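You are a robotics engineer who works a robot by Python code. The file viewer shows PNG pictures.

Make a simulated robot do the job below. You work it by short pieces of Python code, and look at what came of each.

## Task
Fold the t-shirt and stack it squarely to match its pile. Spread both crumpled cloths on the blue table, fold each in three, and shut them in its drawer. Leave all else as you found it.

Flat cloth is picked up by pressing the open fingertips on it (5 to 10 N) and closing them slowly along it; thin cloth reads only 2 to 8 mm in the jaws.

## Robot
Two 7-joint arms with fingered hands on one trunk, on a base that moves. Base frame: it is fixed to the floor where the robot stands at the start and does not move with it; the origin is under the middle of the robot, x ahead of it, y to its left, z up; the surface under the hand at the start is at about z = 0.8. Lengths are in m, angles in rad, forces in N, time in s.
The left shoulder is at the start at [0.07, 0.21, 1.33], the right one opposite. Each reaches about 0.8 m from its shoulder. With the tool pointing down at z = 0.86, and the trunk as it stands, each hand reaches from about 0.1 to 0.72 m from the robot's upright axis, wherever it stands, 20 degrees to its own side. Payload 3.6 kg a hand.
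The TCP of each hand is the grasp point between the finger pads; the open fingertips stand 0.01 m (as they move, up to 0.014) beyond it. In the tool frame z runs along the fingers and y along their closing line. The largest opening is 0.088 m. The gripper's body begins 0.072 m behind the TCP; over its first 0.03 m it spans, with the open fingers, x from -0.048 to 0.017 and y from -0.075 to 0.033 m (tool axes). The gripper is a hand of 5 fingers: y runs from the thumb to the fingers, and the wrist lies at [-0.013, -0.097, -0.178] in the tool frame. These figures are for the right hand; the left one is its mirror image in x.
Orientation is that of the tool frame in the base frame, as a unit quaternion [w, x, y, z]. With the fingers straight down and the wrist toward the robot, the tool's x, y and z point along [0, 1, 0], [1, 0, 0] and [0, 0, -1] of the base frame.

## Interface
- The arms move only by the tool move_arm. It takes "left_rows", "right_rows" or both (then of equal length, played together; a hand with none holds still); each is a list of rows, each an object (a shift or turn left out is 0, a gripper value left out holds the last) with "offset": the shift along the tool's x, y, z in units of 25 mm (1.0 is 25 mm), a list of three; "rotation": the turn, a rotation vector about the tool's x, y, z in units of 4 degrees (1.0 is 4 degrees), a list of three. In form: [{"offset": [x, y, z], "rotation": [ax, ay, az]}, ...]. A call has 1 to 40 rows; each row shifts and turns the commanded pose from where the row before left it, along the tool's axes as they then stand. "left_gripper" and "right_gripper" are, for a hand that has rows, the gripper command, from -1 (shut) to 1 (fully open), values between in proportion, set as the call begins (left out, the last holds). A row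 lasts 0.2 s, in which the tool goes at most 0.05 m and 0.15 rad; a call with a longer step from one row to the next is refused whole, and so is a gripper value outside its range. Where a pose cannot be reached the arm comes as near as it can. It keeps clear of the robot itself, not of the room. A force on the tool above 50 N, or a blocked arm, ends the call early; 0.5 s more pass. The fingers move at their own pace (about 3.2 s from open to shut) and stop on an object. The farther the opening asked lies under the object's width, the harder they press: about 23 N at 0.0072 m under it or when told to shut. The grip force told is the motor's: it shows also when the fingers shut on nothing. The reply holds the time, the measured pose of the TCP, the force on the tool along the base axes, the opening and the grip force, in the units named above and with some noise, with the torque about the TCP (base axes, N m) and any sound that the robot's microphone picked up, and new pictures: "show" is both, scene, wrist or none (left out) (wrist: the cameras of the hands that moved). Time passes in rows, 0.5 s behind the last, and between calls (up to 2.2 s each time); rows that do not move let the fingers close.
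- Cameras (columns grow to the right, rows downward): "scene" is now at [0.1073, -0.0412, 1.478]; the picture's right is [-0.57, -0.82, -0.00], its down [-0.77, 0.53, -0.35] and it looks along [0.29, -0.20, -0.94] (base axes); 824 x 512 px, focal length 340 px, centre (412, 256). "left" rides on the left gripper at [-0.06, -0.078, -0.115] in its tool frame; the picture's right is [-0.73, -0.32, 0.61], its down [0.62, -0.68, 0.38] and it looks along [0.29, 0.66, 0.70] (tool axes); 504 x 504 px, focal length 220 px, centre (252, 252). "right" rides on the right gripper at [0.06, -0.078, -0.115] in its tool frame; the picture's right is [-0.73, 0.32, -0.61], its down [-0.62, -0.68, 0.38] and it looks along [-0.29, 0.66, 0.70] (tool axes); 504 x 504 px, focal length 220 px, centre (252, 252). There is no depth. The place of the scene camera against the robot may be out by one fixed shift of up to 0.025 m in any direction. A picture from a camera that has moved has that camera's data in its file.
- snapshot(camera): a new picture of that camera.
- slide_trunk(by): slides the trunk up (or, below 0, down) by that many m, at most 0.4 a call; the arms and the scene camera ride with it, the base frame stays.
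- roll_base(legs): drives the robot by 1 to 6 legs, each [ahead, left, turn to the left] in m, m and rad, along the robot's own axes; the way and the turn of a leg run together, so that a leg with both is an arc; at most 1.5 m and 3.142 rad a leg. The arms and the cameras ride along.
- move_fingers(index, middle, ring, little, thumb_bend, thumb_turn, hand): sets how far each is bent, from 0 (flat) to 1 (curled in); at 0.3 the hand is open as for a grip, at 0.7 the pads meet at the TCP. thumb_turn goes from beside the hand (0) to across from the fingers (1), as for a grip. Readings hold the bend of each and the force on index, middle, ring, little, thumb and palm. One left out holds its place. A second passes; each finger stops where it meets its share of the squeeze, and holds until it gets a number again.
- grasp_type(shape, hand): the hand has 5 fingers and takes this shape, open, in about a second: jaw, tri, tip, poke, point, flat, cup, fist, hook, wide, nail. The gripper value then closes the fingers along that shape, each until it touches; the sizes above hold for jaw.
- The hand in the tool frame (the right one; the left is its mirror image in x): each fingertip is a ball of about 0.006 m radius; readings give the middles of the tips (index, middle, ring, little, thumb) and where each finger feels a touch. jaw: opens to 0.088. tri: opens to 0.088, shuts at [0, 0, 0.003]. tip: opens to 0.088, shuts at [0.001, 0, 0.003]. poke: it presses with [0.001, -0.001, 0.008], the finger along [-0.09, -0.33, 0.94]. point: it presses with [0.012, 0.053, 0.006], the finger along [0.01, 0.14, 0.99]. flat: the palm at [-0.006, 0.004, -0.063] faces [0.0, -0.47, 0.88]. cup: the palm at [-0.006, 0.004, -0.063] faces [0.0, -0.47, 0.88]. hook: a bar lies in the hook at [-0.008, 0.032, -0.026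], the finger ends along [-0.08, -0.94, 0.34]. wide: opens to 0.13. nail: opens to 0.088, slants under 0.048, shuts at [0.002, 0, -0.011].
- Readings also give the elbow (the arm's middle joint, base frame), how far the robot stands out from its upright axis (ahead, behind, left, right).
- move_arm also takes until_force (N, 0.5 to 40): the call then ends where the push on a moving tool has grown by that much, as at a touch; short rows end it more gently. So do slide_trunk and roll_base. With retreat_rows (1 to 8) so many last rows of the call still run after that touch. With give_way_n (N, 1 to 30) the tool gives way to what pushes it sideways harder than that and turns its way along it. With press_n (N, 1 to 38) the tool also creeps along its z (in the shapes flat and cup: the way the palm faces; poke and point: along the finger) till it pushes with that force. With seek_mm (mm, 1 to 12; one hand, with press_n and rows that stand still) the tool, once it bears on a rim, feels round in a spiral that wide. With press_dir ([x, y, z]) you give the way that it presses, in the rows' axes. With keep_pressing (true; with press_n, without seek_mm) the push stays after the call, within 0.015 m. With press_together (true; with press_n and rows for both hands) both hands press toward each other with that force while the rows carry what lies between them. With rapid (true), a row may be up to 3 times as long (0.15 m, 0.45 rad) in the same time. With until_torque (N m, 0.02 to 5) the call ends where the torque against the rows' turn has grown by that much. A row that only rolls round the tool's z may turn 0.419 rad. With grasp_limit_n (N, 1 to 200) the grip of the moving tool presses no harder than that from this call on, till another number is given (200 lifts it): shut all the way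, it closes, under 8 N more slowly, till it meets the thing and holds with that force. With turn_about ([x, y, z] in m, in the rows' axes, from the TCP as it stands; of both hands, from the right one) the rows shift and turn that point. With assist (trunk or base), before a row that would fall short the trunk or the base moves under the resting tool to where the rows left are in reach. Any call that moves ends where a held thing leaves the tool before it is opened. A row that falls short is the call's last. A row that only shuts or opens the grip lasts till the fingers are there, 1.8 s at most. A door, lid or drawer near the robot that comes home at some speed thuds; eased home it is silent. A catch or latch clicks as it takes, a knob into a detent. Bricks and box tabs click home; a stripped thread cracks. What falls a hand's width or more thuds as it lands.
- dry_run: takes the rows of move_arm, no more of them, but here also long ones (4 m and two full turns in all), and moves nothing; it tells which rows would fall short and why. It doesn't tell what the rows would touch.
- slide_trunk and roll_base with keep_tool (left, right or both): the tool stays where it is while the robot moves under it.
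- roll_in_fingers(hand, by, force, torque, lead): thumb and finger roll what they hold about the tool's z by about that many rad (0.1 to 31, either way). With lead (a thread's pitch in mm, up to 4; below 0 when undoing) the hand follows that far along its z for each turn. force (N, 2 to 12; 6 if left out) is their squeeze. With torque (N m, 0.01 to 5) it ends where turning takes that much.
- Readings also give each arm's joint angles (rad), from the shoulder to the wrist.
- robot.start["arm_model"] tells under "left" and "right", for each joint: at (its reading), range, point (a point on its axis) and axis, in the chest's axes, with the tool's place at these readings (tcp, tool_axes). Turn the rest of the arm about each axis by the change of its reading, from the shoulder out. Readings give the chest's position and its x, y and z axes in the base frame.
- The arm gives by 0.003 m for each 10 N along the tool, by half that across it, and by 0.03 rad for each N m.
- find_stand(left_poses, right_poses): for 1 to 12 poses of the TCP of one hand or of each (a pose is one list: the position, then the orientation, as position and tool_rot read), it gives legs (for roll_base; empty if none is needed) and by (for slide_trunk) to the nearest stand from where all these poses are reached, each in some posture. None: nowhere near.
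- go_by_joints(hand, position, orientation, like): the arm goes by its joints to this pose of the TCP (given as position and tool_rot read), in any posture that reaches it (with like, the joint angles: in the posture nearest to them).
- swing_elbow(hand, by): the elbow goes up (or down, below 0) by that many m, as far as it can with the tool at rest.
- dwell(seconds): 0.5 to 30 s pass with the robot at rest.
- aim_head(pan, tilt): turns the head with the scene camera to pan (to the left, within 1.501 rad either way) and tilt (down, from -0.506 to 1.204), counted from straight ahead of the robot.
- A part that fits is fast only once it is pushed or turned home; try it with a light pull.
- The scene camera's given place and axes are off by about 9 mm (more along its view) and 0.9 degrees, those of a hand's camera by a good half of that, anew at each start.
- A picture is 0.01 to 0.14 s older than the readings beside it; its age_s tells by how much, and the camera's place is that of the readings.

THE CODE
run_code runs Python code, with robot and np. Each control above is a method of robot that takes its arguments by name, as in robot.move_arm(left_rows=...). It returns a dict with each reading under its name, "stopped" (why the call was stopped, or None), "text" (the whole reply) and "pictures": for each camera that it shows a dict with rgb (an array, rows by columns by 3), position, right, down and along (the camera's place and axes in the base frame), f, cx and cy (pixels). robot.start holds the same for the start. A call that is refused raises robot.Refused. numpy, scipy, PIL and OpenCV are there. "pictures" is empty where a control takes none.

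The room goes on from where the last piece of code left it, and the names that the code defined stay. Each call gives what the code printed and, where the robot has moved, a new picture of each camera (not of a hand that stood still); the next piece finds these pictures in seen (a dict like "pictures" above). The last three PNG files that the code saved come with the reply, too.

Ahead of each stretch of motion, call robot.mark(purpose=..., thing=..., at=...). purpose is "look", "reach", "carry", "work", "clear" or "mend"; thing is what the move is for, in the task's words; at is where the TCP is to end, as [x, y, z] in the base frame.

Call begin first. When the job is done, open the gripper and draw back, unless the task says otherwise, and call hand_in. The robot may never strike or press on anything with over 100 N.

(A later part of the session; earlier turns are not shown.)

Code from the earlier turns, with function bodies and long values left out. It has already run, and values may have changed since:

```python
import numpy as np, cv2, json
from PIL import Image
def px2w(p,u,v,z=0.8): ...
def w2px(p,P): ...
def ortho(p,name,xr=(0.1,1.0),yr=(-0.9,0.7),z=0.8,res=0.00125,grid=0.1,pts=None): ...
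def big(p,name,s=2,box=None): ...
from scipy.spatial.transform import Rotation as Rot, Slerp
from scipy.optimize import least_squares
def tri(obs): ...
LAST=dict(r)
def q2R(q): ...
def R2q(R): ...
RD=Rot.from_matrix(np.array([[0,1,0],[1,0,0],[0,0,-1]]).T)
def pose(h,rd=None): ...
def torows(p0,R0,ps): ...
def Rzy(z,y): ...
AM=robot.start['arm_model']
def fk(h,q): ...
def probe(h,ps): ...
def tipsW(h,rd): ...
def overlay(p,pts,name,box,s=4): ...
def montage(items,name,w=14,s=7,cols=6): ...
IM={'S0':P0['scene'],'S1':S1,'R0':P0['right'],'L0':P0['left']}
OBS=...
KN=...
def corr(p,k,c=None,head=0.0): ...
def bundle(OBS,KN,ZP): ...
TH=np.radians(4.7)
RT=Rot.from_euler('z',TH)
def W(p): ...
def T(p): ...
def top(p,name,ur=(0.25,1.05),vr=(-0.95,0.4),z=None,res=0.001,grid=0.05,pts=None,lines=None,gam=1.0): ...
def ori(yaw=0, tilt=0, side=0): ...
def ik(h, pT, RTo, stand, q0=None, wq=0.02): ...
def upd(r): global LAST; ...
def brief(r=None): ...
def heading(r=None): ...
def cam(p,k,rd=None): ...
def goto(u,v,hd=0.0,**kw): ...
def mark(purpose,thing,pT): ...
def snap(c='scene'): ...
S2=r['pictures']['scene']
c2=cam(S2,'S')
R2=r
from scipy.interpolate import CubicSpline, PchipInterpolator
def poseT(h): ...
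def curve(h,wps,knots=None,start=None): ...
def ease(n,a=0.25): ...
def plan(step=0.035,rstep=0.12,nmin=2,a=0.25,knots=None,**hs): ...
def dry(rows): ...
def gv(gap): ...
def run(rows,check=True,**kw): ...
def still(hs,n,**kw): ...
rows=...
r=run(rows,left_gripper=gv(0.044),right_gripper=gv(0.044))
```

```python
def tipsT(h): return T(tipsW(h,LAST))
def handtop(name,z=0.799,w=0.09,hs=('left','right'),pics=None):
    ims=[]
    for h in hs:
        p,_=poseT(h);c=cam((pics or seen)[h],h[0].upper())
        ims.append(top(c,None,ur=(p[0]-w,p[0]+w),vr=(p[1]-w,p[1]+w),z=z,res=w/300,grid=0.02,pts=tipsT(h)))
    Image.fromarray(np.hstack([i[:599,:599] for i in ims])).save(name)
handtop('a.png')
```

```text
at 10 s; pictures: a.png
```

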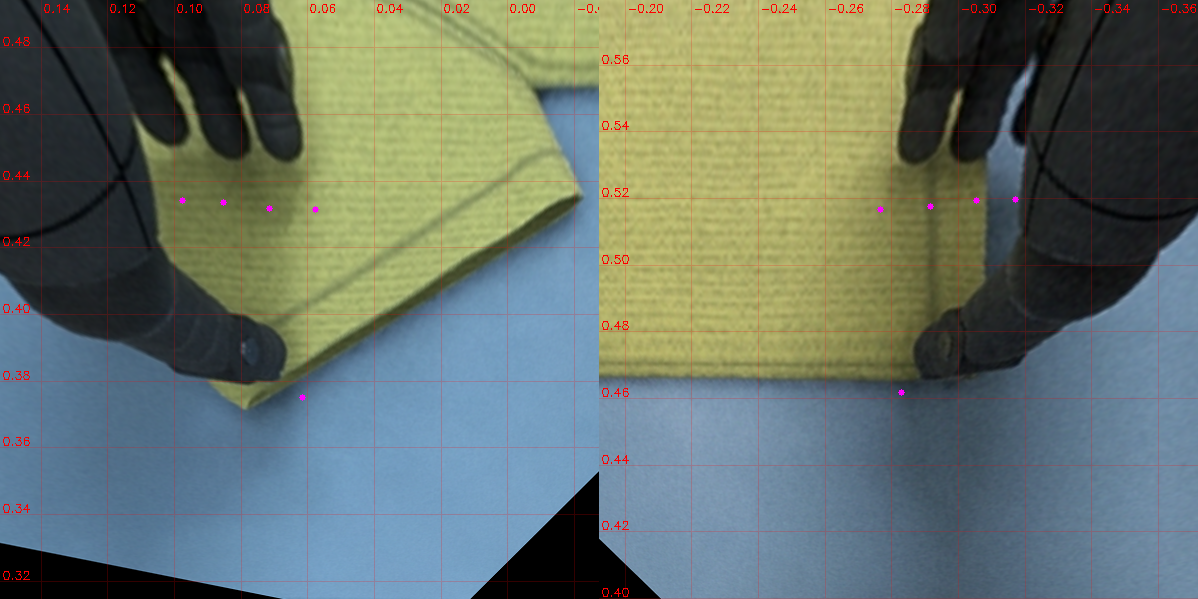

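```python
rows=plan(left=[((0.412,0.066,0.813),ori())],right=[((0.496,-0.283,0.813),ori())],nmin=2,a=0)
for k in rows: rows[k]+= [{'offset':[0,0,0]}]*5
r=run(rows,press_n=7)
r=still(['left','right'],9,left_gripper=-1,right_gripper=-1,press_n=7)
```

```text
dry n=7: every row is in reach
t=11.9 stopped=None
 left T=[0.4112 0.0654 0.8116] z=[ 0. -0. -1.] y=[ 1.   -0.01  0.  ] F=[-1.6, -0.7, 8.4] gap=0.0441 gf=0.0 ff=[0.0, 0.1, 0.1, 0.0, 0.0, 0.0] elbowT=[0.08 0.16 1.14] q=[-0.859, 0.604, -0.091, 2.063, -0.091, -0.543, 0.679]
 right T=[ 0.4958 -0.2834  0.8112] z=[ 0.01 -0.   -1.  ] y=[ 1.   -0.    0.01] F=[-1.6, 0.7, 7.9] gap=0.0436 gf=0.1 ff=[0.0, 0.0, 0.1, 0.0, 0.1, 0.0] elbowT=[ 0.18 -0.48  1.04] q=[-0.346, 0.215, -0.646, 1.906, -0.515, -1.019, 0.836]
 chestT=[ 0.183 -0.22   1.33 ] head=0.005 odo=[0.2015, -0.2078, 0.086]
 EXTRA: left joints allow a turn about the tool's z of: [0.873, -0.873] | right joints allow a turn about the tool's z of: [0.524, -5.061]
t=16.3 stopped=None
 left T=[0.4116 0.0656 0.8117] z=[ 0. -0. -1.] y=[ 1.   -0.01  0.  ] F=[-0.9, -0.7, 6.5] gap=0.0000 gf=23.5 ff=[0.1, 0.1, 0.1, 0.0, 0.0, 0.0] elbowT=[0.08 0.16 1.14] q=[-0.86, 0.604, -0.091, 2.065, -0.093, -0.541, 0.677]
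 right T=[ 0.4969 -0.2832  0.8117] z=[ 0.01 -0.   -1.  ] y=[ 1.   -0.    0.01] F=[-1.0, 0.4, 7.7] gap=0.0000 gf=22.8 ff=[0.1, 0.1, 0.1, 0.1, 0.0, 0.0] elbowT=[ 0.18 -0.48  1.04] q=[-0.342, 0.213, -0.644, 1.908, -0.508, -1.028, 0.829]
 chestT=[ 0.184 -0.22   1.33 ] head=0.005 odo=[0.2015, -0.2078, 0.086]
 EXTRA: left joints allow a turn about the tool's z of: [0.873, -0.873] | right joints allow a turn about the tool's z of: [0.524, -5.061]
at 16 s; pictures: scene, right, left
```

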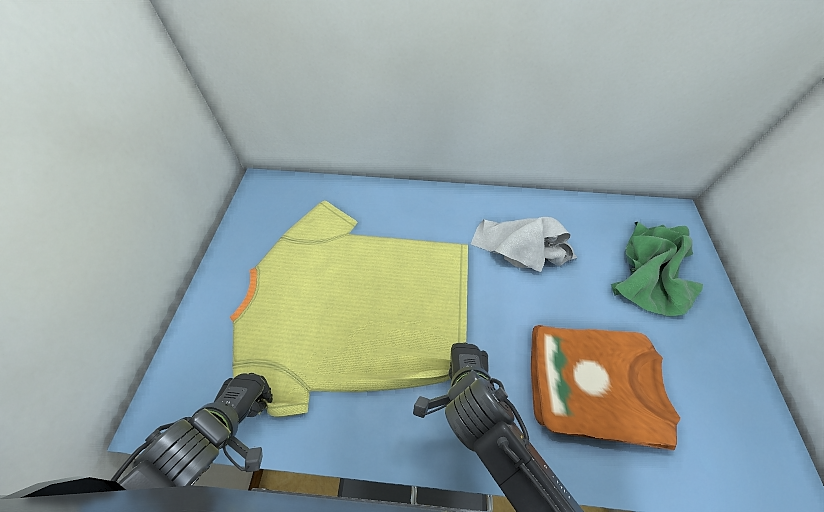

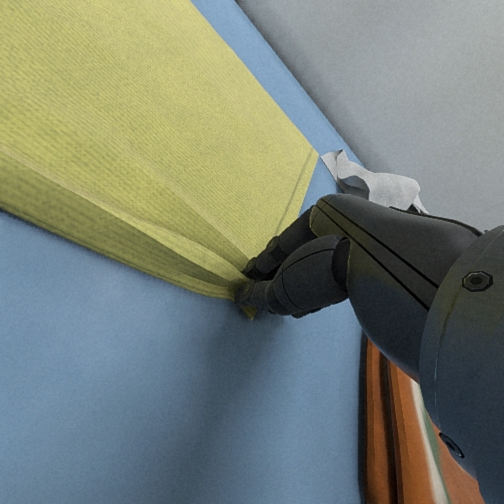

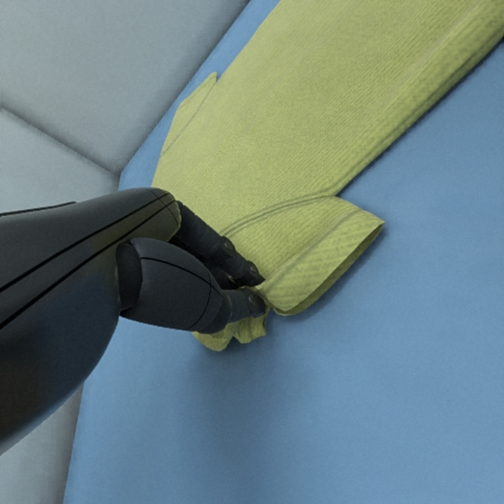

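```python
S2h=dict(S2);S2h['head']=heading(R2);IM['S2']=S2h
new=[('hemN','S2',464.5,391),('hemF','S2',466,235.5),('slFlow','S2',357,215),('greyT','S2',471.5,243.5),('sun','S2',591,378),('tFL','S2',246,168.5),('slNtip','S2',251,430),('prN','S2',551,415),('tNL','S2',107,451),('tFR','S2',692,198)]
montage([(a+' '+b,IM[b],u,v) for a,b,u,v in new],'b.png')
top(cam(seen['scene'],'S'),'a.png',ur=(0.3,1.0),vr=(-0.45,0.3),z=0.798,res=0.0008)
handtop('c.png')
```

```text
at 16 s; pictures: b.png, a.png, c.png
```

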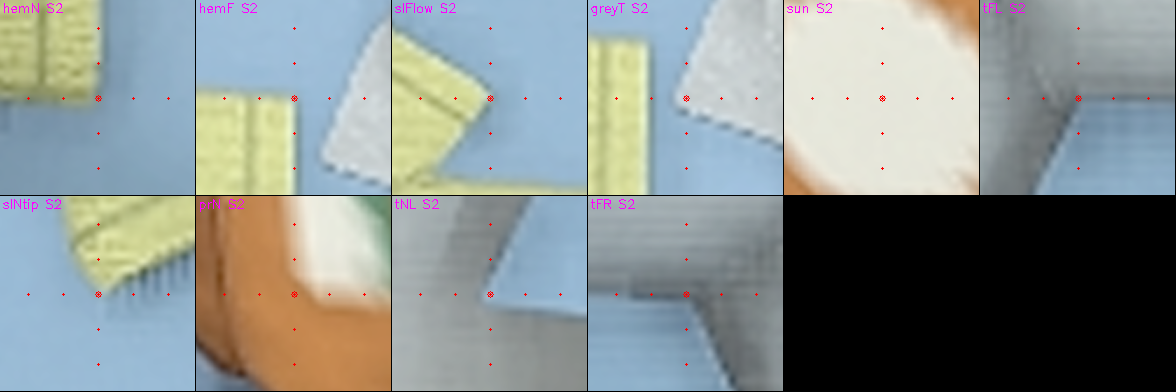

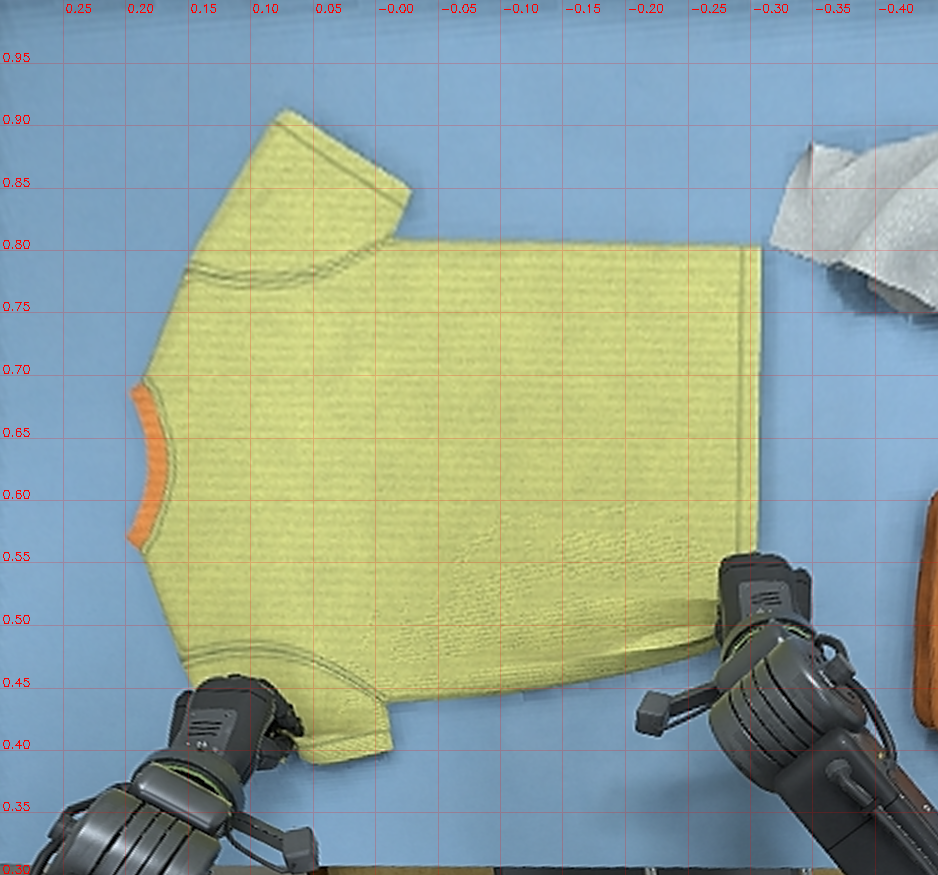

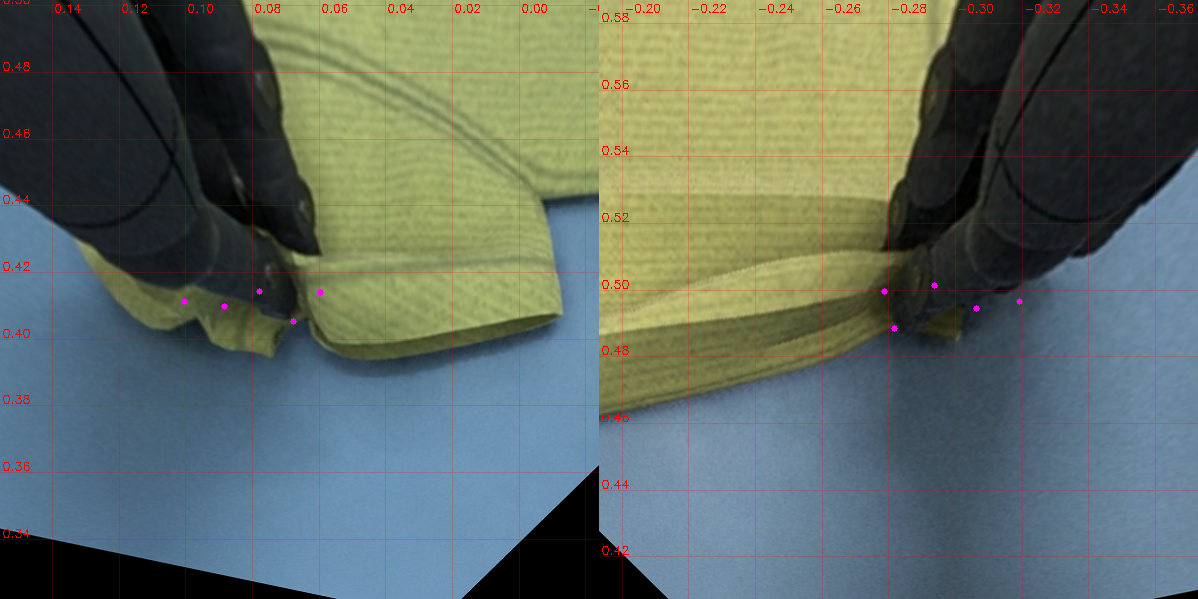

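```python
OBS+= [('hemN','S2',464.5,391),('hemF','S2',466,235.5),('slFlow','S2',357.2,214.8),('greyT','S2',469.8,244),('tFL','S2',246,168.5),('slNtip','S2',251.7,430),('prN','S2',553.3,416),('tNL','S2',105.5,451.7),('tNL','S0',172.5,432.5),('tFR','S2',692.5,198.5),('tFR','S1',555,154)]
F=bundle(OBS,KN,{'tFL':(0.8,0.001),'tNR':(0.8,0.001),'tNL':(0.8,0.001),'tFR':(0.8,0.001),'hemN':(0.803,0.001),'hemF':(0.803,0.001),'greyT':(0.802,0.002),'hL':(0.72,0.02)})
for k,v in F.items():print(k,T(v).round(4))
ZT=0.8
def arc(h,pe,Re,H,lift=1.0):
    p0,R0=poseT(h);pe=np.array(pe,float);sl=Slerp([0,1],Rot.concatenate([R0,Re]))
    def f(s):
        c=(1-np.cos(np.pi*s))/2; c=0.6*c+0.4*s
        p=p0+(pe-p0)*c; p[2]+=H*np.sin(np.pi*s)**lift
        return p,sl(min(1,max(0,c)))
    return f
for tl_,tr_ in [(-45,-55),(-40,-50),(-35,-45)]:
    rows=plan(left=arc('left',(0.622,0.066,0.835),ori(0,tl_),0.07),right=arc('right',(0.555,-0.283,0.833),ori(0,tr_),0.018),step=0.02,rstep=0.08)
    ok=dry(rows)
    if ok: print(tl_,tr_);break
```

```text
{'S': array([ 0.0021, -0.0027,  0.0001, -0.0073,  0.0093,  0.0155,  0.0051,
       -0.0023, -0.0139]), 'L': array([ 0.001 ,  0.0007,  0.0188, -0.0001,  0.0008, -0.0015]), 'R': array([ 0.0003,  0.0051, -0.0021, -0.0003, -0.0029, -0.0009])}
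rms 0.6666289816459255 2.669928119307201
greyT [ 0.8058 -0.3153  0.8018]
hL [ 0.3072 -0.219   0.7219]
hR [ 0.3091 -0.3607  0.7151]
hemF [ 0.8288 -0.3068  0.8032]
hemN [ 0.4672 -0.3032  0.8024]
prN [ 0.432  -0.4503  0.8416]
slFlow [ 0.875 -0.028  0.801]
slNtip [0.3708 0.0785 0.7997]
sun [ 0.5017 -0.5299  0.833 ]
tFL [1.013  0.3146 0.8001]
tFR [ 1.0009 -0.9037  0.8   ]
tNL [0.3129 0.3195 0.7998]
tNR [ 0.3044 -0.8957  0.8   ]
dry n=21: every row is in reach
-45 -55
at 16 s; pictures: scene
```

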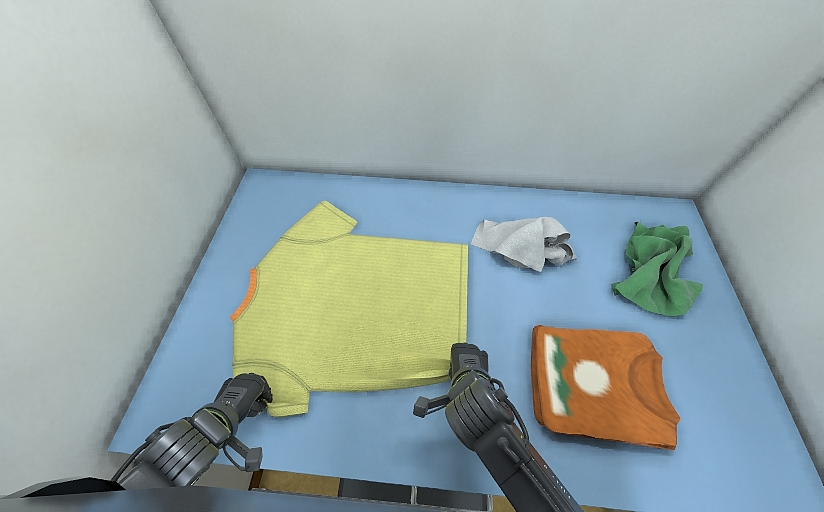

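```python
mark('work','t-shirt near side fold',[0.622,0.066,0.835])
r=run(rows,check=False)
top(snap(),'a.png',ur=(0.3,1.0),vr=(-0.45,0.3),z=0.803,res=0.0008)
```

```text
t=23.4 stopped=None
 left T=[0.6224 0.0669 0.8309] z=[-0.71 -0.   -0.7 ] y=[ 0.7   0.   -0.71] F=[-2.4, 0.3, 0.2] gap=0.0000 gf=22.5 ff=[0.1, 0.0, 0.0, 0.0, 0.0, 0.0] elbowT=[0.43 0.17 1.15] q=[0.717, 0.702, -1.14, 1.185, 1.098, -1.321, 0.426]
 right T=[ 0.5549 -0.2828  0.8306] z=[-0.82  0.   -0.57] y=[ 0.57 -0.   -0.82] F=[-0.6, 1.8, 0.3] gap=0.0000 gf=23.2 ff=[0.0, 0.0, 0.0, 0.0, 0.0, 0.1] elbowT=[ 0.52 -0.5   1.19] q=[1.107, 0.314, -1.95, 1.258, 1.562, -1.122, 0.981]
 chestT=[ 0.189 -0.219  1.33 ] head=0.005 odo=[0.2015, -0.2078, 0.086]
 EXTRA: left joints allow a turn about the tool's z of: [0.873, -1.222] | right joints allow a turn about the tool's z of: [0.873, -1.396]
at 24 s; pictures: scene, right, left, a.png
```

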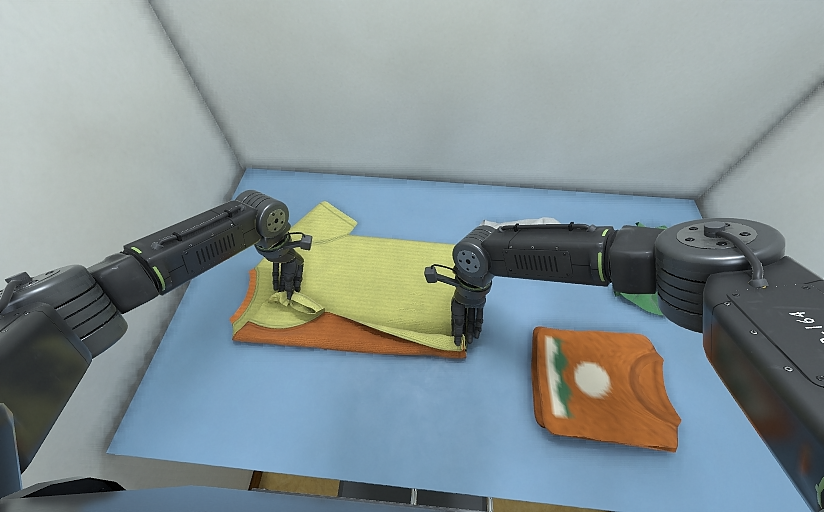

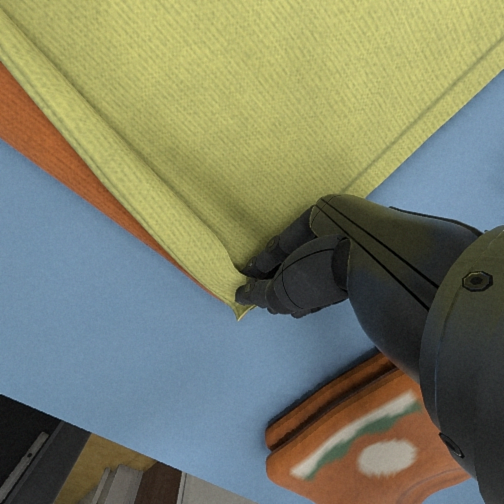

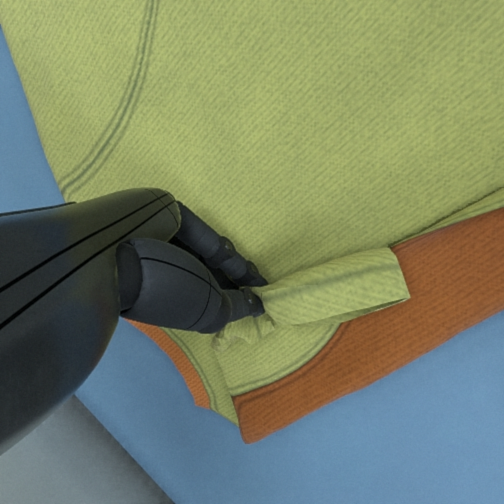

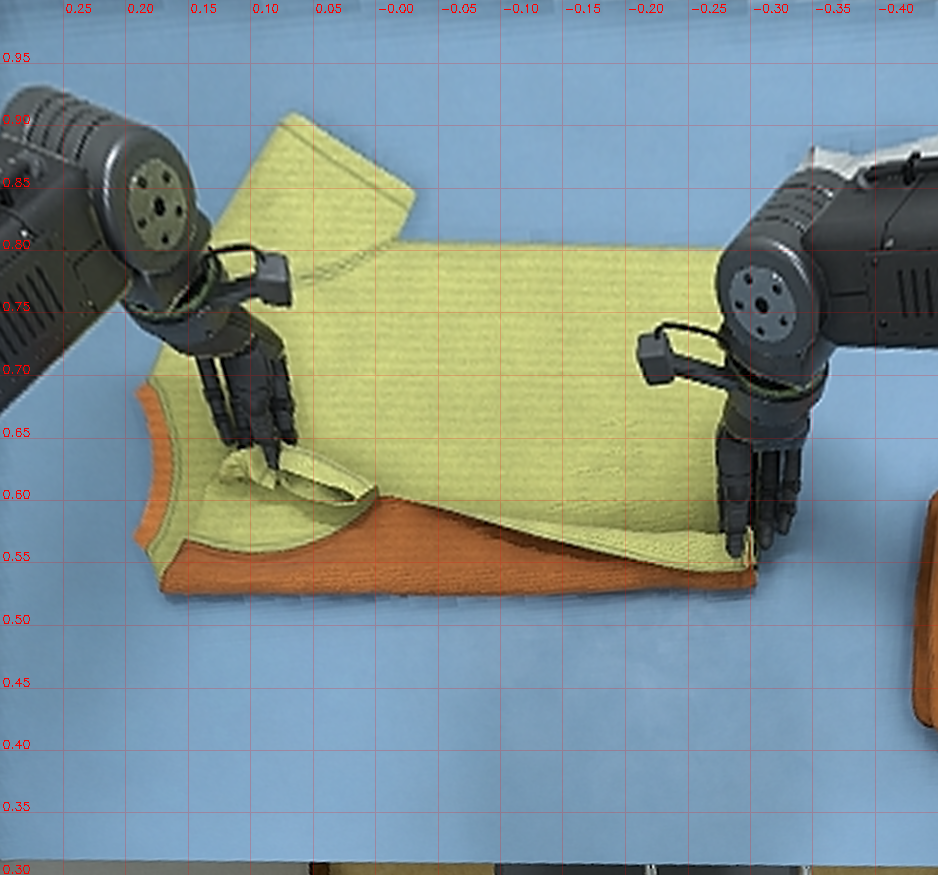

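```python
mark('clear','t-shirt near side',[0.70,0.066,0.88])
pl,Rl=poseT('left');pr,Rr=poseT('right')
rows=plan(left=[(pl+[0.045,0,0.006],ori(0,-42)),(pl+[0.075,0,0.05],ori(0,-20))],right=[(pr+[0.045,0,0.006],ori(0,-48)),(pr+[0.085,0,0.05],ori(0,-25))],step=0.016,rstep=0.1)
for k in rows: rows[k]=[{'offset':[0,0,0]}]*3+rows[k]
r=run(rows,left_gripper=gv(0.022),right_gripper=gv(0.022))
top(snap(),'a.png',ur=(0.3,1.0),vr=(-0.45,0.3),z=0.803,res=0.0008)
```

```text
dry n=15: every row is in reach
t=27.9 stopped=None
 left T=[0.6975 0.0679 0.8812] z=[-0.34  0.   -0.94] y=[ 0.94 -0.   -0.34] F=[-1.2, 0.3, -0.7] gap=0.0209 gf=0.1 ff=[0.0, 0.0, 0.0, 0.0, 0.0, 0.0] elbowT=[0.42 0.2  1.18] q=[0.752, 0.843, -1.141, 1.449, 0.897, -1.047, 0.621]
 right T=[ 0.64   -0.2828  0.8798] z=[-0.43  0.   -0.9 ] y=[ 0.9   0.   -0.43] F=[-0.3, 0.6, 0.0] gap=0.0232 gf=0.0 ff=[0.1, 0.0, 0.0, 0.1, 0.0, 0.0] elbowT=[ 0.53 -0.53  1.24] q=[1.302, 0.408, -2.019, 1.576, 1.037, -0.99, 1.436]
 chestT=[ 0.189 -0.219  1.33 ] head=0.005 odo=[0.2015, -0.2078, 0.086]
 EXTRA: left joints allow a turn about the tool's z of: [1.396, -1.571] | right joints allow a turn about the tool's z of: [1.222, -1.92]
at 28 s; pictures: scene, right, left, a.png
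```

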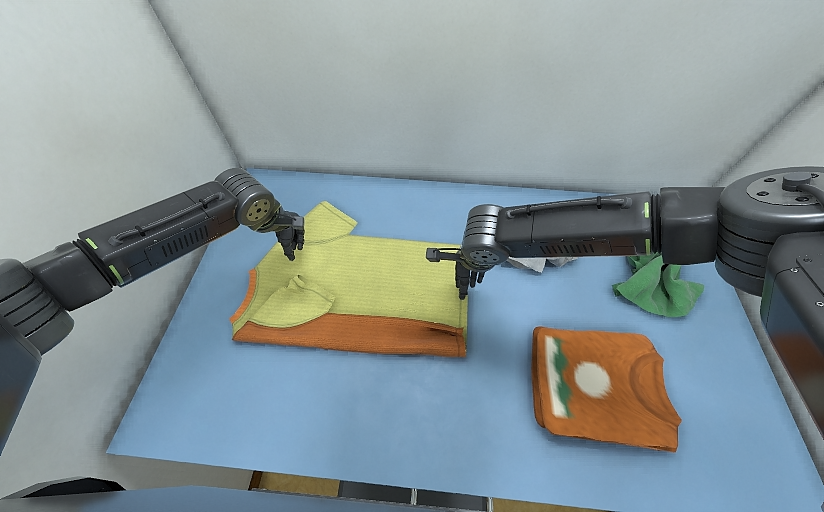

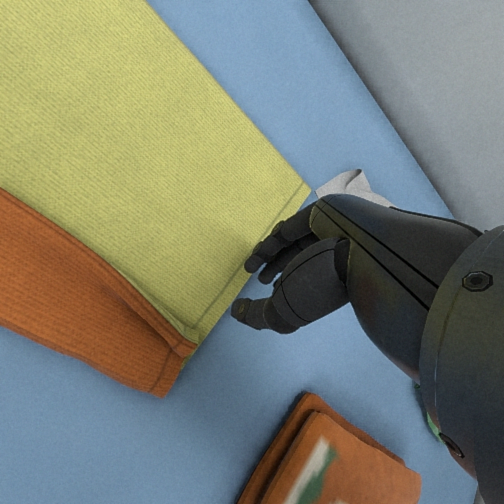

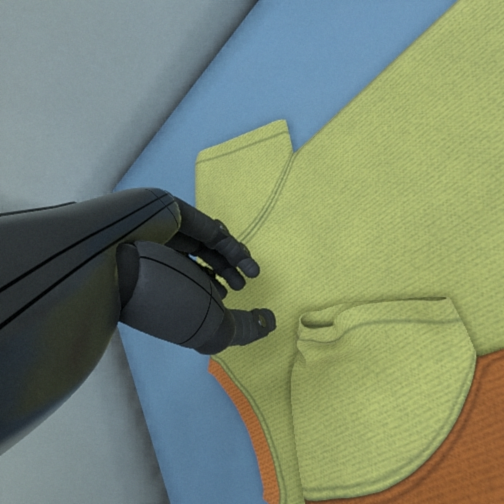

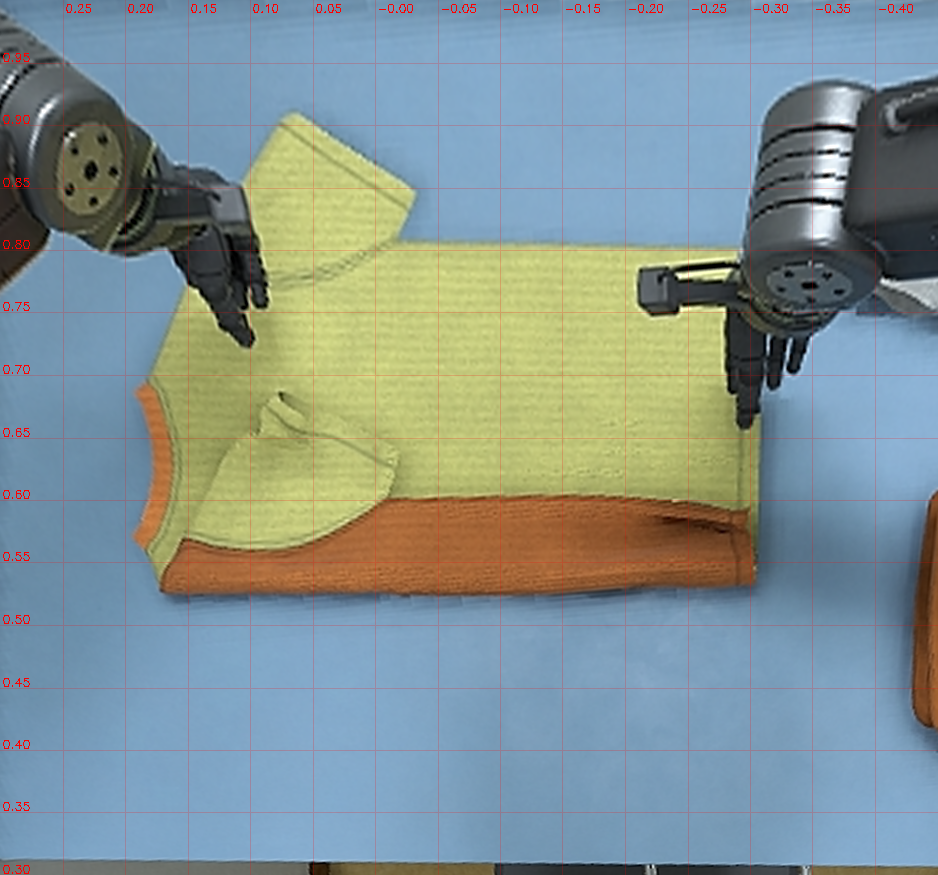

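```python
s=robot.snapshot(camera='scene');print(list(s.keys()))
brief()
for stand in [(0.18,-0.22,0,1.33),(0.26,-0.22,0,1.33),(0.29,-0.22,0,1.33),(0.26,-0.22,0,1.25),(0.28,-0.22,0,1.27)]:
    print(stand)
    for h,p,o in [('left',(0.885,0.06,0.81),ori()),('left',(0.885,0.06,0.81),ori(0,8)),('left',(0.6,0.06,0.83),ori(0,50)),('right',(0.785,-0.285,0.81),ori()),('right',(0.68,-0.285,0.825),ori(0,50))]:
        print('  ',h,p,ik(h,p,o,stand))
```

```text
['stopped', 'text', 'taken', 'pictures']
t=27.9 stopped=None
 left T=[0.6975 0.0679 0.8812] z=[-0.34  0.   -0.94] y=[ 0.94 -0.   -0.34] F=[-1.2, 0.3, -0.7] gap=0.0209 gf=0.1 ff=[0.0, 0.0, 0.0, 0.0, 0.0, 0.0] elbowT=[0.42 0.2  1.18] q=[0.752, 0.843, -1.141, 1.449, 0.897, -1.047, 0.621]
 right T=[ 0.64   -0.2828  0.8798] z=[-0.43  0.   -0.9 ] y=[ 0.9   0.   -0.43] F=[-0.3, 0.6, 0.0] gap=0.0232 gf=0.0 ff=[0.1, 0.0, 0.0, 0.1, 0.0, 0.0] elbowT=[ 0.53 -0.53  1.24] q=[1.302, 0.408, -2.019, 1.576, 1.037, -0.99, 1.436]
 chestT=[ 0.189 -0.219  1.33 ] head=0.005 odo=[0.2015, -0.2078, 0.086]
 EXTRA: left joints allow a turn about the tool's z of: [1.396, -1.571] | right joints allow a turn about the tool's z of: [1.222, -1.92]
(0.18, -0.22, 0, 1.33)
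   left (0.885, 0.06, 0.81) (array([ 0.89,  0.12,  0.03,  0.2 ,  0.22, -0.38, -0.26]), 0.035, 0.08, array([0.5 , 0.03, 1.16]))
   left (0.885, 0.06, 0.81) (array([ 0.86,  0.12,  0.03,  0.2 ,  0.39, -0.25, -0.41]), 0.028, 0.04, array([0.5 , 0.03, 1.15]))
   left (0.6, 0.06, 0.83) (array([-0.38,  0.21,  0.01,  1.42,  0.12,  0.47,  0.09]), 0.0, 0.0, array([0.16, 0.05, 1.04]))
   right (0.785, -0.285, 0.81) (array([ 0.5 , -0.19, -0.15,  0.81, -0.31, -0.73,  0.36]), 0.0, 0.0, array([ 0.42, -0.37,  1.08]))
   right (0.68, -0.285, 0.825) (array([-0.11, -0.28, -0.02,  1.13,  0.02,  0.49, -0.29]), 0.0, 0.0, array([ 0.25, -0.34,  1.03]))
(0.26, -0.22, 0, 1.33)
   left (0.885, 0.06, 0.81) (array([ 0.56,  0.18, -0.07,  0.75,  0.27, -0.67, -0.13]), 0.0, 0.0, array([0.52, 0.04, 1.09]))
   left (0.885, 0.06, 0.81) (array([ 0.47,  0.21, -0.12,  0.85,  0.31, -0.53, -0.1 ]), 0.0, 0.0, array([0.49, 0.05, 1.07]))
   left (0.6, 0.06, 0.83) (array([-0.6 ,  0.2 ,  0.04,  1.53,  0.13,  0.58,  0.08]), 0.0, 0.0, array([0.18, 0.05, 1.06]))
   right (0.785, -0.285, 0.81) (array([ 0.17, -0.18, -0.2 ,  1.29, -0.32, -0.87,  0.31]), 0.0, 0.0, array([ 0.41, -0.37,  1.04]))
   right (0.68, -0.285, 0.825) (array([-0.35, -0.26, -0.09,  1.33,  0.02,  0.53, -0.29]), 0.0, 0.0, array([ 0.25, -0.35,  1.04]))
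(0.29, -0.22, 0, 1.33)
   left (0.885, 0.06, 0.81) (array([ 0.42,  0.21, -0.09,  0.98,  0.27, -0.75, -0.06]), 0.0, 0.0, array([0.51, 0.05, 1.07]))
   left (0.885, 0.06, 0.81) (array([ 0.33,  0.24, -0.12,  1.05,  0.28, -0.59, -0.02]), 0.0, 0.0, array([0.48, 0.06, 1.06]))
   left (0.6, 0.06, 0.83) (array([-0.67,  0.2 ,  0.05,  1.55,  0.13,  0.63,  0.08]), 0.0, 0.0, array([0.19, 0.05, 1.08]))
   right (0.785, -0.285, 0.81) (array([ 0.07, -0.17, -0.21,  1.41, -0.33, -0.89,  0.3 ]), 0.0, 0.0, array([ 0.41, -0.37,  1.03]))
   right (0.68, -0.285, 0.825) (array([-0.44, -0.25, -0.11,  1.38,  0.02,  0.56, -0.29]), 0.0, 0.0, array([ 0.26, -0.35,  1.05]))
(0.26, -0.22, 0, 1.25)
   left (0.885, 0.06, 0.81) (array([ 0.49,  0.23, -0.09,  1.14,  0.26, -0.98, -0.02]), 0.0, 0.0, array([0.5 , 0.06, 1.  ]))
   left (0.885, 0.06, 0.81) (array([ 0.4 ,  0.25, -0.1 ,  1.23,  0.27, -0.83,  0.01]), 0.0, 0.0, array([0.47, 0.07, 0.99]))
   left (0.6, 0.06, 0.83) (array([-0.75,  0.2 ,  0.11,  1.9 ,  0.13,  0.35,  0.1 ]), 0.0, 0.0, array([0.15, 0.06, 1.01]))
   right (0.785, -0.285, 0.81) (array([ 0.17, -0.15, -0.25,  1.57, -0.27, -1.15,  0.27]), 0.0, 0.0, array([ 0.41, -0.37,  0.96]))
   right (0.68, -0.285, 0.825) (array([-0.5 , -0.32, -0.13,  1.72, -0.06,  0.28, -0.28]), 0.0, 0.0, array([ 0.21, -0.33,  0.98]))
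(0.28, -0.22, 0, 1.27)
   left (0.885, 0.06, 0.81) (array([ 0.42,  0.24, -0.09,  1.19,  0.26, -0.95, -0.01]), 0.0, 0.0, array([0.5 , 0.06, 1.01]))
   left (0.885, 0.06, 0.81) (array([ 0.33,  0.26, -0.1 ,  1.26,  0.26, -0.79,  0.02]), 0.0, 0.0, array([0.47, 0.07, 1.  ]))
   left (0.6, 0.06, 0.83) (array([-0.77,  0.2 ,  0.1 ,  1.83,  0.13,  0.45,  0.09]), 0.0, 0.0, array([0.16, 0.05, 1.03]))
   right (0.785, -0.285, 0.81) (array([ 0.1 , -0.16, -0.25,  1.59, -0.29, -1.1 ,  0.28]), 0.0, 0.0, array([ 0.41, -0.37,  0.97]))
   right (0.68, -0.285, 0.825) (array([-0.53, -0.29, -0.14,  1.66, -0.03,  0.36, -0.29]), 0.0, 0.0, array([ 0.23, -0.34,  1.  ]))
at 28 s; pictures: none, as the robot has not moved
```

```python
mark('reach','t-shirt far sleeve and hem corner',[0.876,0.055,0.812])
r=goto(0.275,-0.22);brief()
rows=plan(left=[((0.86,0.057,0.85),ori()),((0.876,0.055,0.822),ori())],right=[((0.775,-0.279,0.85),ori()),((0.781,-0.278,0.822),ori())],step=0.03)
r=run(rows,left_gripper=gv(0.027),right_gripper=gv(0.027),show='wrist')
handtop('a.png',z=0.803,pics=r['pictures'])
```

```text
t=30.0 stopped=None
 left T=[0.7902 0.0687 0.8812] z=[-0.34  0.   -0.94] y=[ 0.94 -0.01 -0.34] F=[-2.0, 0.6, -0.1] gap=0.0209 gf=0.1 ff=[0.0, 0.0, 0.0, 0.0, 0.0, 0.0] elbowT=[0.51 0.21 1.18] q=[0.752, 0.843, -1.141, 1.447, 0.897, -1.047, 0.621]
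 right T=[ 0.7305 -0.2814  0.88  ] z=[-0.42  0.   -0.91] y=[ 0.91 -0.   -0.42] F=[-0.5, 0.5, 0.3] gap=0.0232 gf=0.1 ff=[0.0, 0.0, 0.0, 0.0, 0.1, 0.0] elbowT=[ 0.62 -0.52  1.24] q=[1.3, 0.408, -2.019, 1.576, 1.037, -0.99, 1.436]
 chestT=[ 0.28  -0.215  1.33 ] head=-0.001 odo=[0.2952, -0.1938, 0.078]
dry n=6: every row is in reach
t=31.9 stopped=None
 left T=[0.8766 0.0553 0.8221] z=[ 0.  0. -1.] y=[1. 0. 0.] F=[-0.8, 0.2, -0.1] gap=0.0256 gf=0.1 ff=[0.0, 0.0, 0.0, 0.0, 0.0, 0.0] elbowT=[0.53 0.15 1.13] q=[0.698, 0.606, -1.112, 1.054, 0.555, -0.593, 0.707]
 right T=[ 0.7807 -0.2782  0.8223] z=[-0.  0. -1.] y=[ 1. -0. -0.] F=[-0.4, 0.4, 0.6] gap=0.0275 gf=0.0 ff=[0.0, 0.0, 0.0, 0.0, 0.1, 0.0] elbowT=[ 0.61 -0.51  1.19] q=[1.117, 0.34, -2.061, 1.438, 0.323, -0.949, 1.857]
 chestT=[ 0.28  -0.215  1.33 ] head=-0.001 odo=[0.2952, -0.1937, 0.078]
 EXTRA: left joints allow a turn about the tool's z of: [0.175, -1.396] | right joints allow a turn about the tool's z of: [1.745, -2.094]
at 32 s; pictures: scene, right, left, a.png
```

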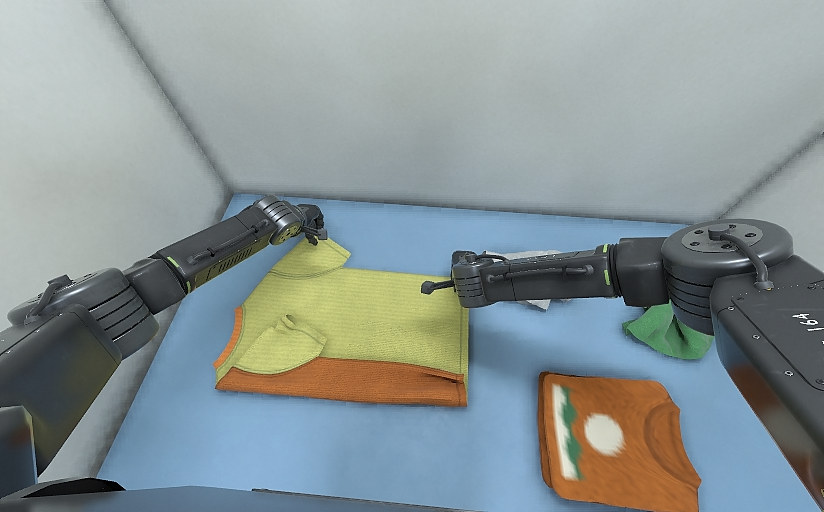

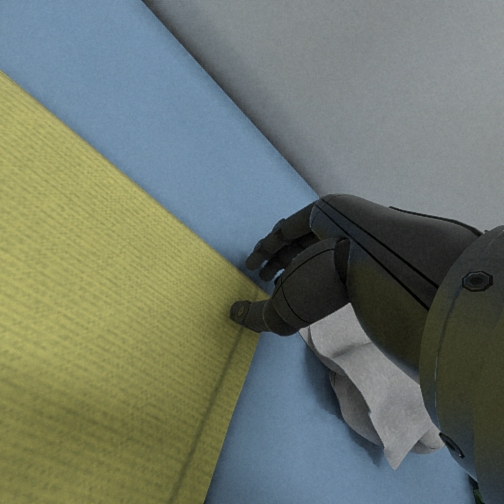

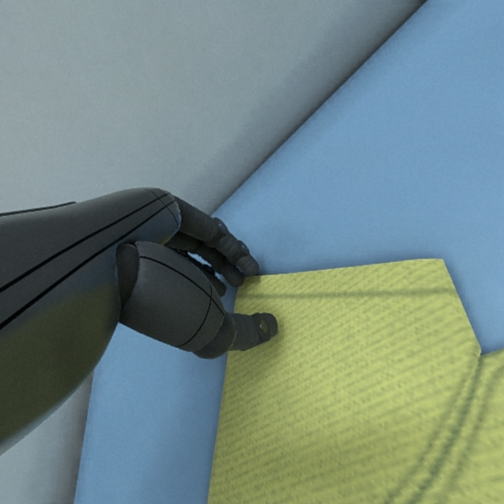

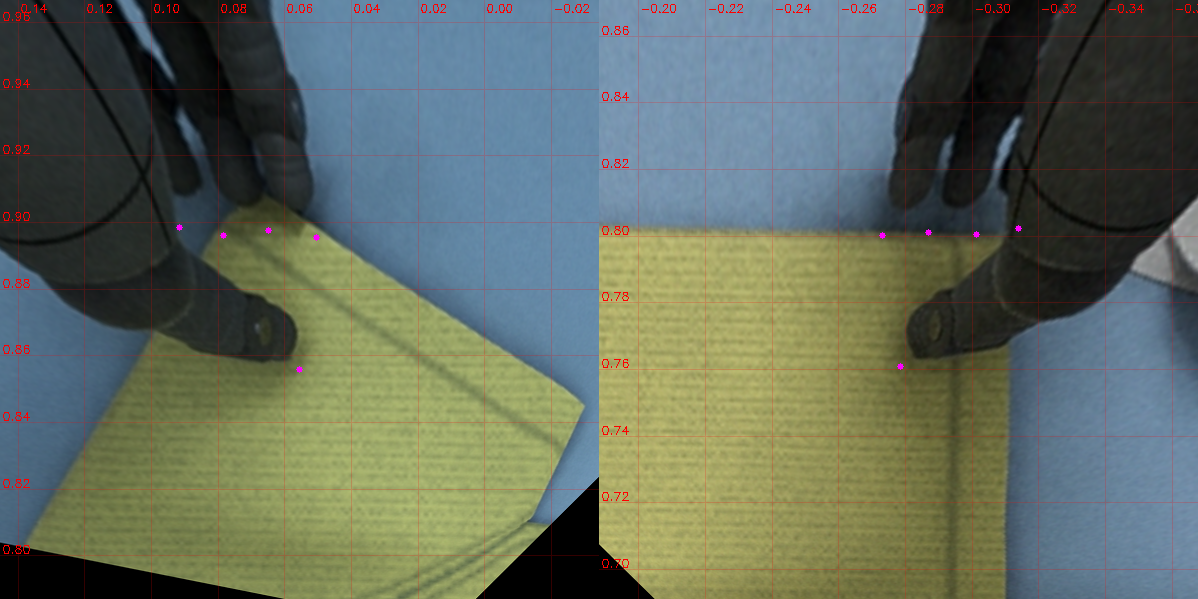

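```python
Z={'offset':[0,0,0]}
rows=plan(left=[((0.876,0.055,0.812),ori())],right=[((0.779,-0.28,0.812),ori())],nmin=2,a=0)
for k in rows: rows[k]+=[Z]*3
r=run(rows,press_n=6)
sh=[{'offset':[0,-0.0025/0.025,0]}]*5+[Z]*2
r=run({'left_rows':sh,'right_rows':sh},check=False,left_gripper=-1,right_gripper=-1,press_n=6,show='wrist')
handtop('a.png',z=0.803,pics=r['pictures'])
top(snap(),'b.png',ur=(0.4,1.0),vr=(-0.45,0.3),z=0.803,res=0.0008)
```

```text
dry n=5: every row is in reach
t=33.3 stopped=None
 left T=[0.8765 0.054  0.8113] z=[ 0.  0. -1.] y=[ 1. -0.  0.] F=[-0.6, 0.5, 7.4] gap=0.0263 gf=0.2 ff=[0.1, 0.0, 0.1, 0.0, 0.0, 0.0] elbowT=[0.53 0.14 1.13] q=[0.696, 0.572, -1.115, 0.988, 0.559, -0.557, 0.686]
 right T=[ 0.779  -0.2802  0.8108] z=[-0.  0. -1.] y=[ 1. -0. -0.] F=[-0.5, 0.0, 4.2] gap=0.0279 gf=0.0 ff=[0.0, 0.0, 0.0, 0.0, 0.0, 0.1] elbowT=[ 0.6  -0.5   1.18] q=[1.086, 0.33, -2.058, 1.395, 0.305, -0.925, 1.859]
 chestT=[ 0.278 -0.216  1.33 ] head=-0.001 odo=[0.2952, -0.1938, 0.078]
 EXTRA: left joints allow a turn about the tool's z of: [0.175, -1.222] | right joints allow a turn about the tool's z of: [1.571, -1.92]
t=35.4 stopped=None
 left T=[0.8632 0.054  0.8114] z=[ 0.  0. -1.] y=[1. 0. 0.] F=[-1.4, -0.3, 8.2] gap=0.0000 gf=22.7 ff=[0.0, 0.1, 0.0, 0.1, 0.0, 0.1] elbowT=[0.52 0.15 1.13] q=[0.656, 0.607, -1.096, 1.068, 0.508, -0.579, 0.737]
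 right T=[ 0.7668 -0.2806  0.8114] z=[ 0.  0. -1.] y=[ 1. -0.  0.] F=[-0.6, 0.5, 6.4] gap=0.0000 gf=22.8 ff=[0.0, 0.0, 0.1, 0.0, 0.0, 0.0] elbowT=[ 0.6  -0.51  1.18] q=[1.077, 0.349, -2.054, 1.442, 0.278, -0.958, 1.874]
 chestT=[ 0.277 -0.216  1.33 ] head=-0.001 odo=[0.2951, -0.1937, 0.078]
 EXTRA: left joints allow a turn about the tool's z of: [0.175, -1.396] | right joints allow a turn about the tool's z of: [1.745, -2.094]
at 37 s; pictures: scene, right, left, a.png, b.png
```

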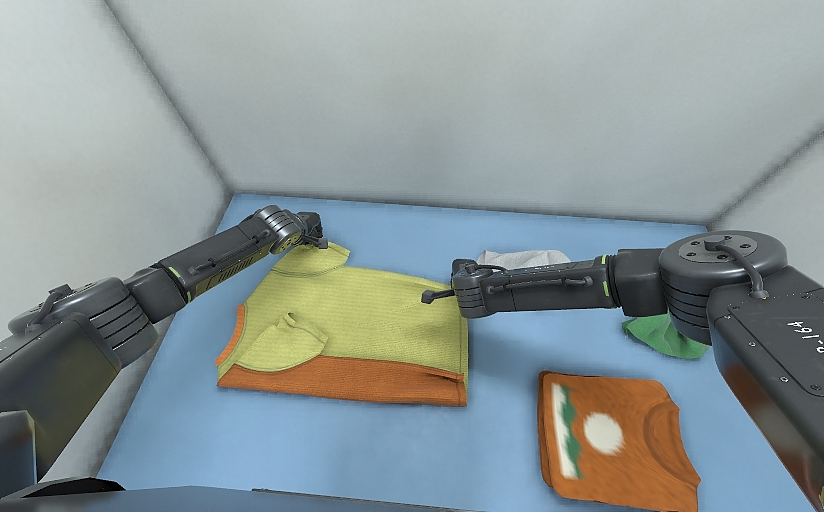

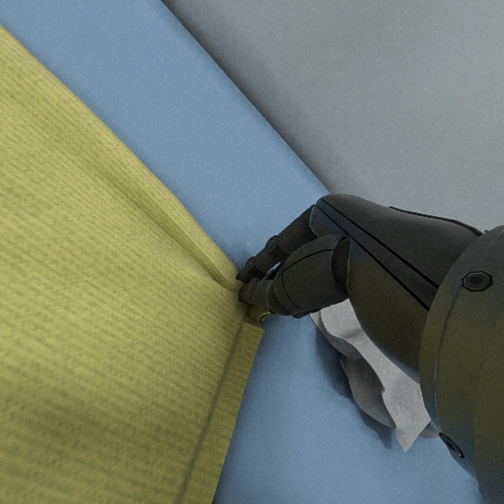

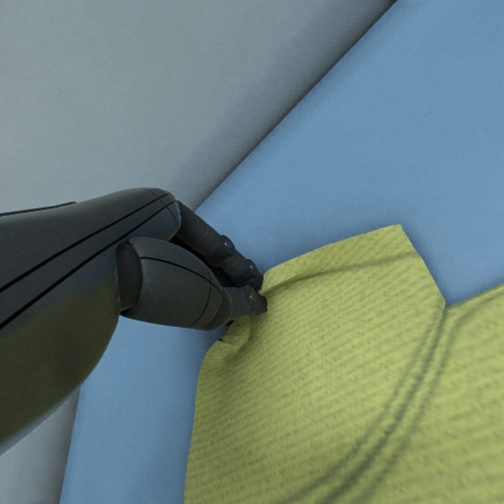

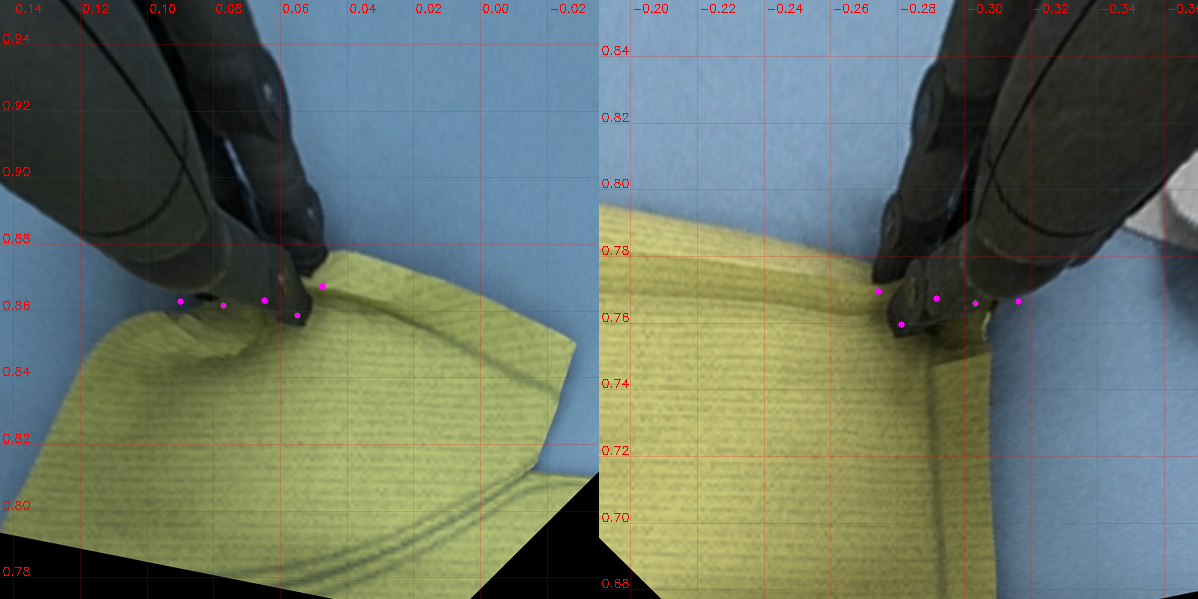

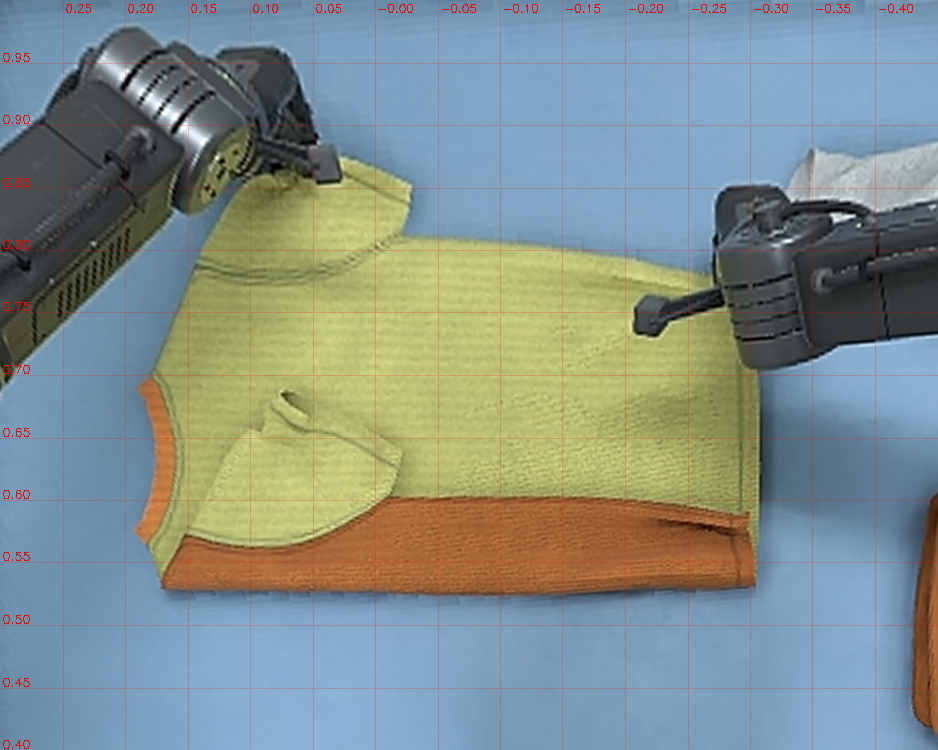

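```python
mark('work','t-shirt far side fold',[0.612,0.054,0.836])
rows=plan(left=arc('left',(0.612,0.054,0.836),ori(0,42),0.08),right=arc('right',(0.706,-0.2806,0.829),ori(0,42),0.018),step=0.022,rstep=0.08)
r=run(rows)
top(snap(),'b.png',ur=(0.4,1.0),vr=(-0.45,0.3),z=0.805,res=0.0008)
```

```text
dry n=20: every row is in reach
t=41.0 stopped=None
 left T=[0.6115 0.0542 0.8341] z=[ 0.67 -0.   -0.75] y=[0.75 0.   0.67] F=[1.6, 1.3, -0.9] gap=0.0000 gf=22.9 ff=[0.1, 0.1, 0.0, 0.0, 0.0, 0.0] elbowT=[0.27 0.2  1.12] q=[-0.438, 0.801, -0.691, 1.695, -1.686, -0.859, 2.367]
 right T=[ 0.7061 -0.28    0.8259] z=[ 0.67  0.   -0.74] y=[0.74 0.   0.67] F=[0.0, -0.3, 1.0] gap=0.0000 gf=22.9 ff=[0.1, 0.0, 0.1, 0.1, 0.0, 0.0] elbowT=[ 0.47 -0.53  1.07] q=[0.463, 0.421, -1.71, 1.45, -0.995, -1.367, 2.096]
 chestT=[ 0.277 -0.215  1.33 ] head=-0.001 odo=[0.2952, -0.1937, 0.078]
 EXTRA: left joints allow a turn about the tool's z of: [4.014, -2.618] | right joints allow a turn about the tool's z of: [1.396, -2.269]
at 41 s; pictures: scene, right, left, b.png
```

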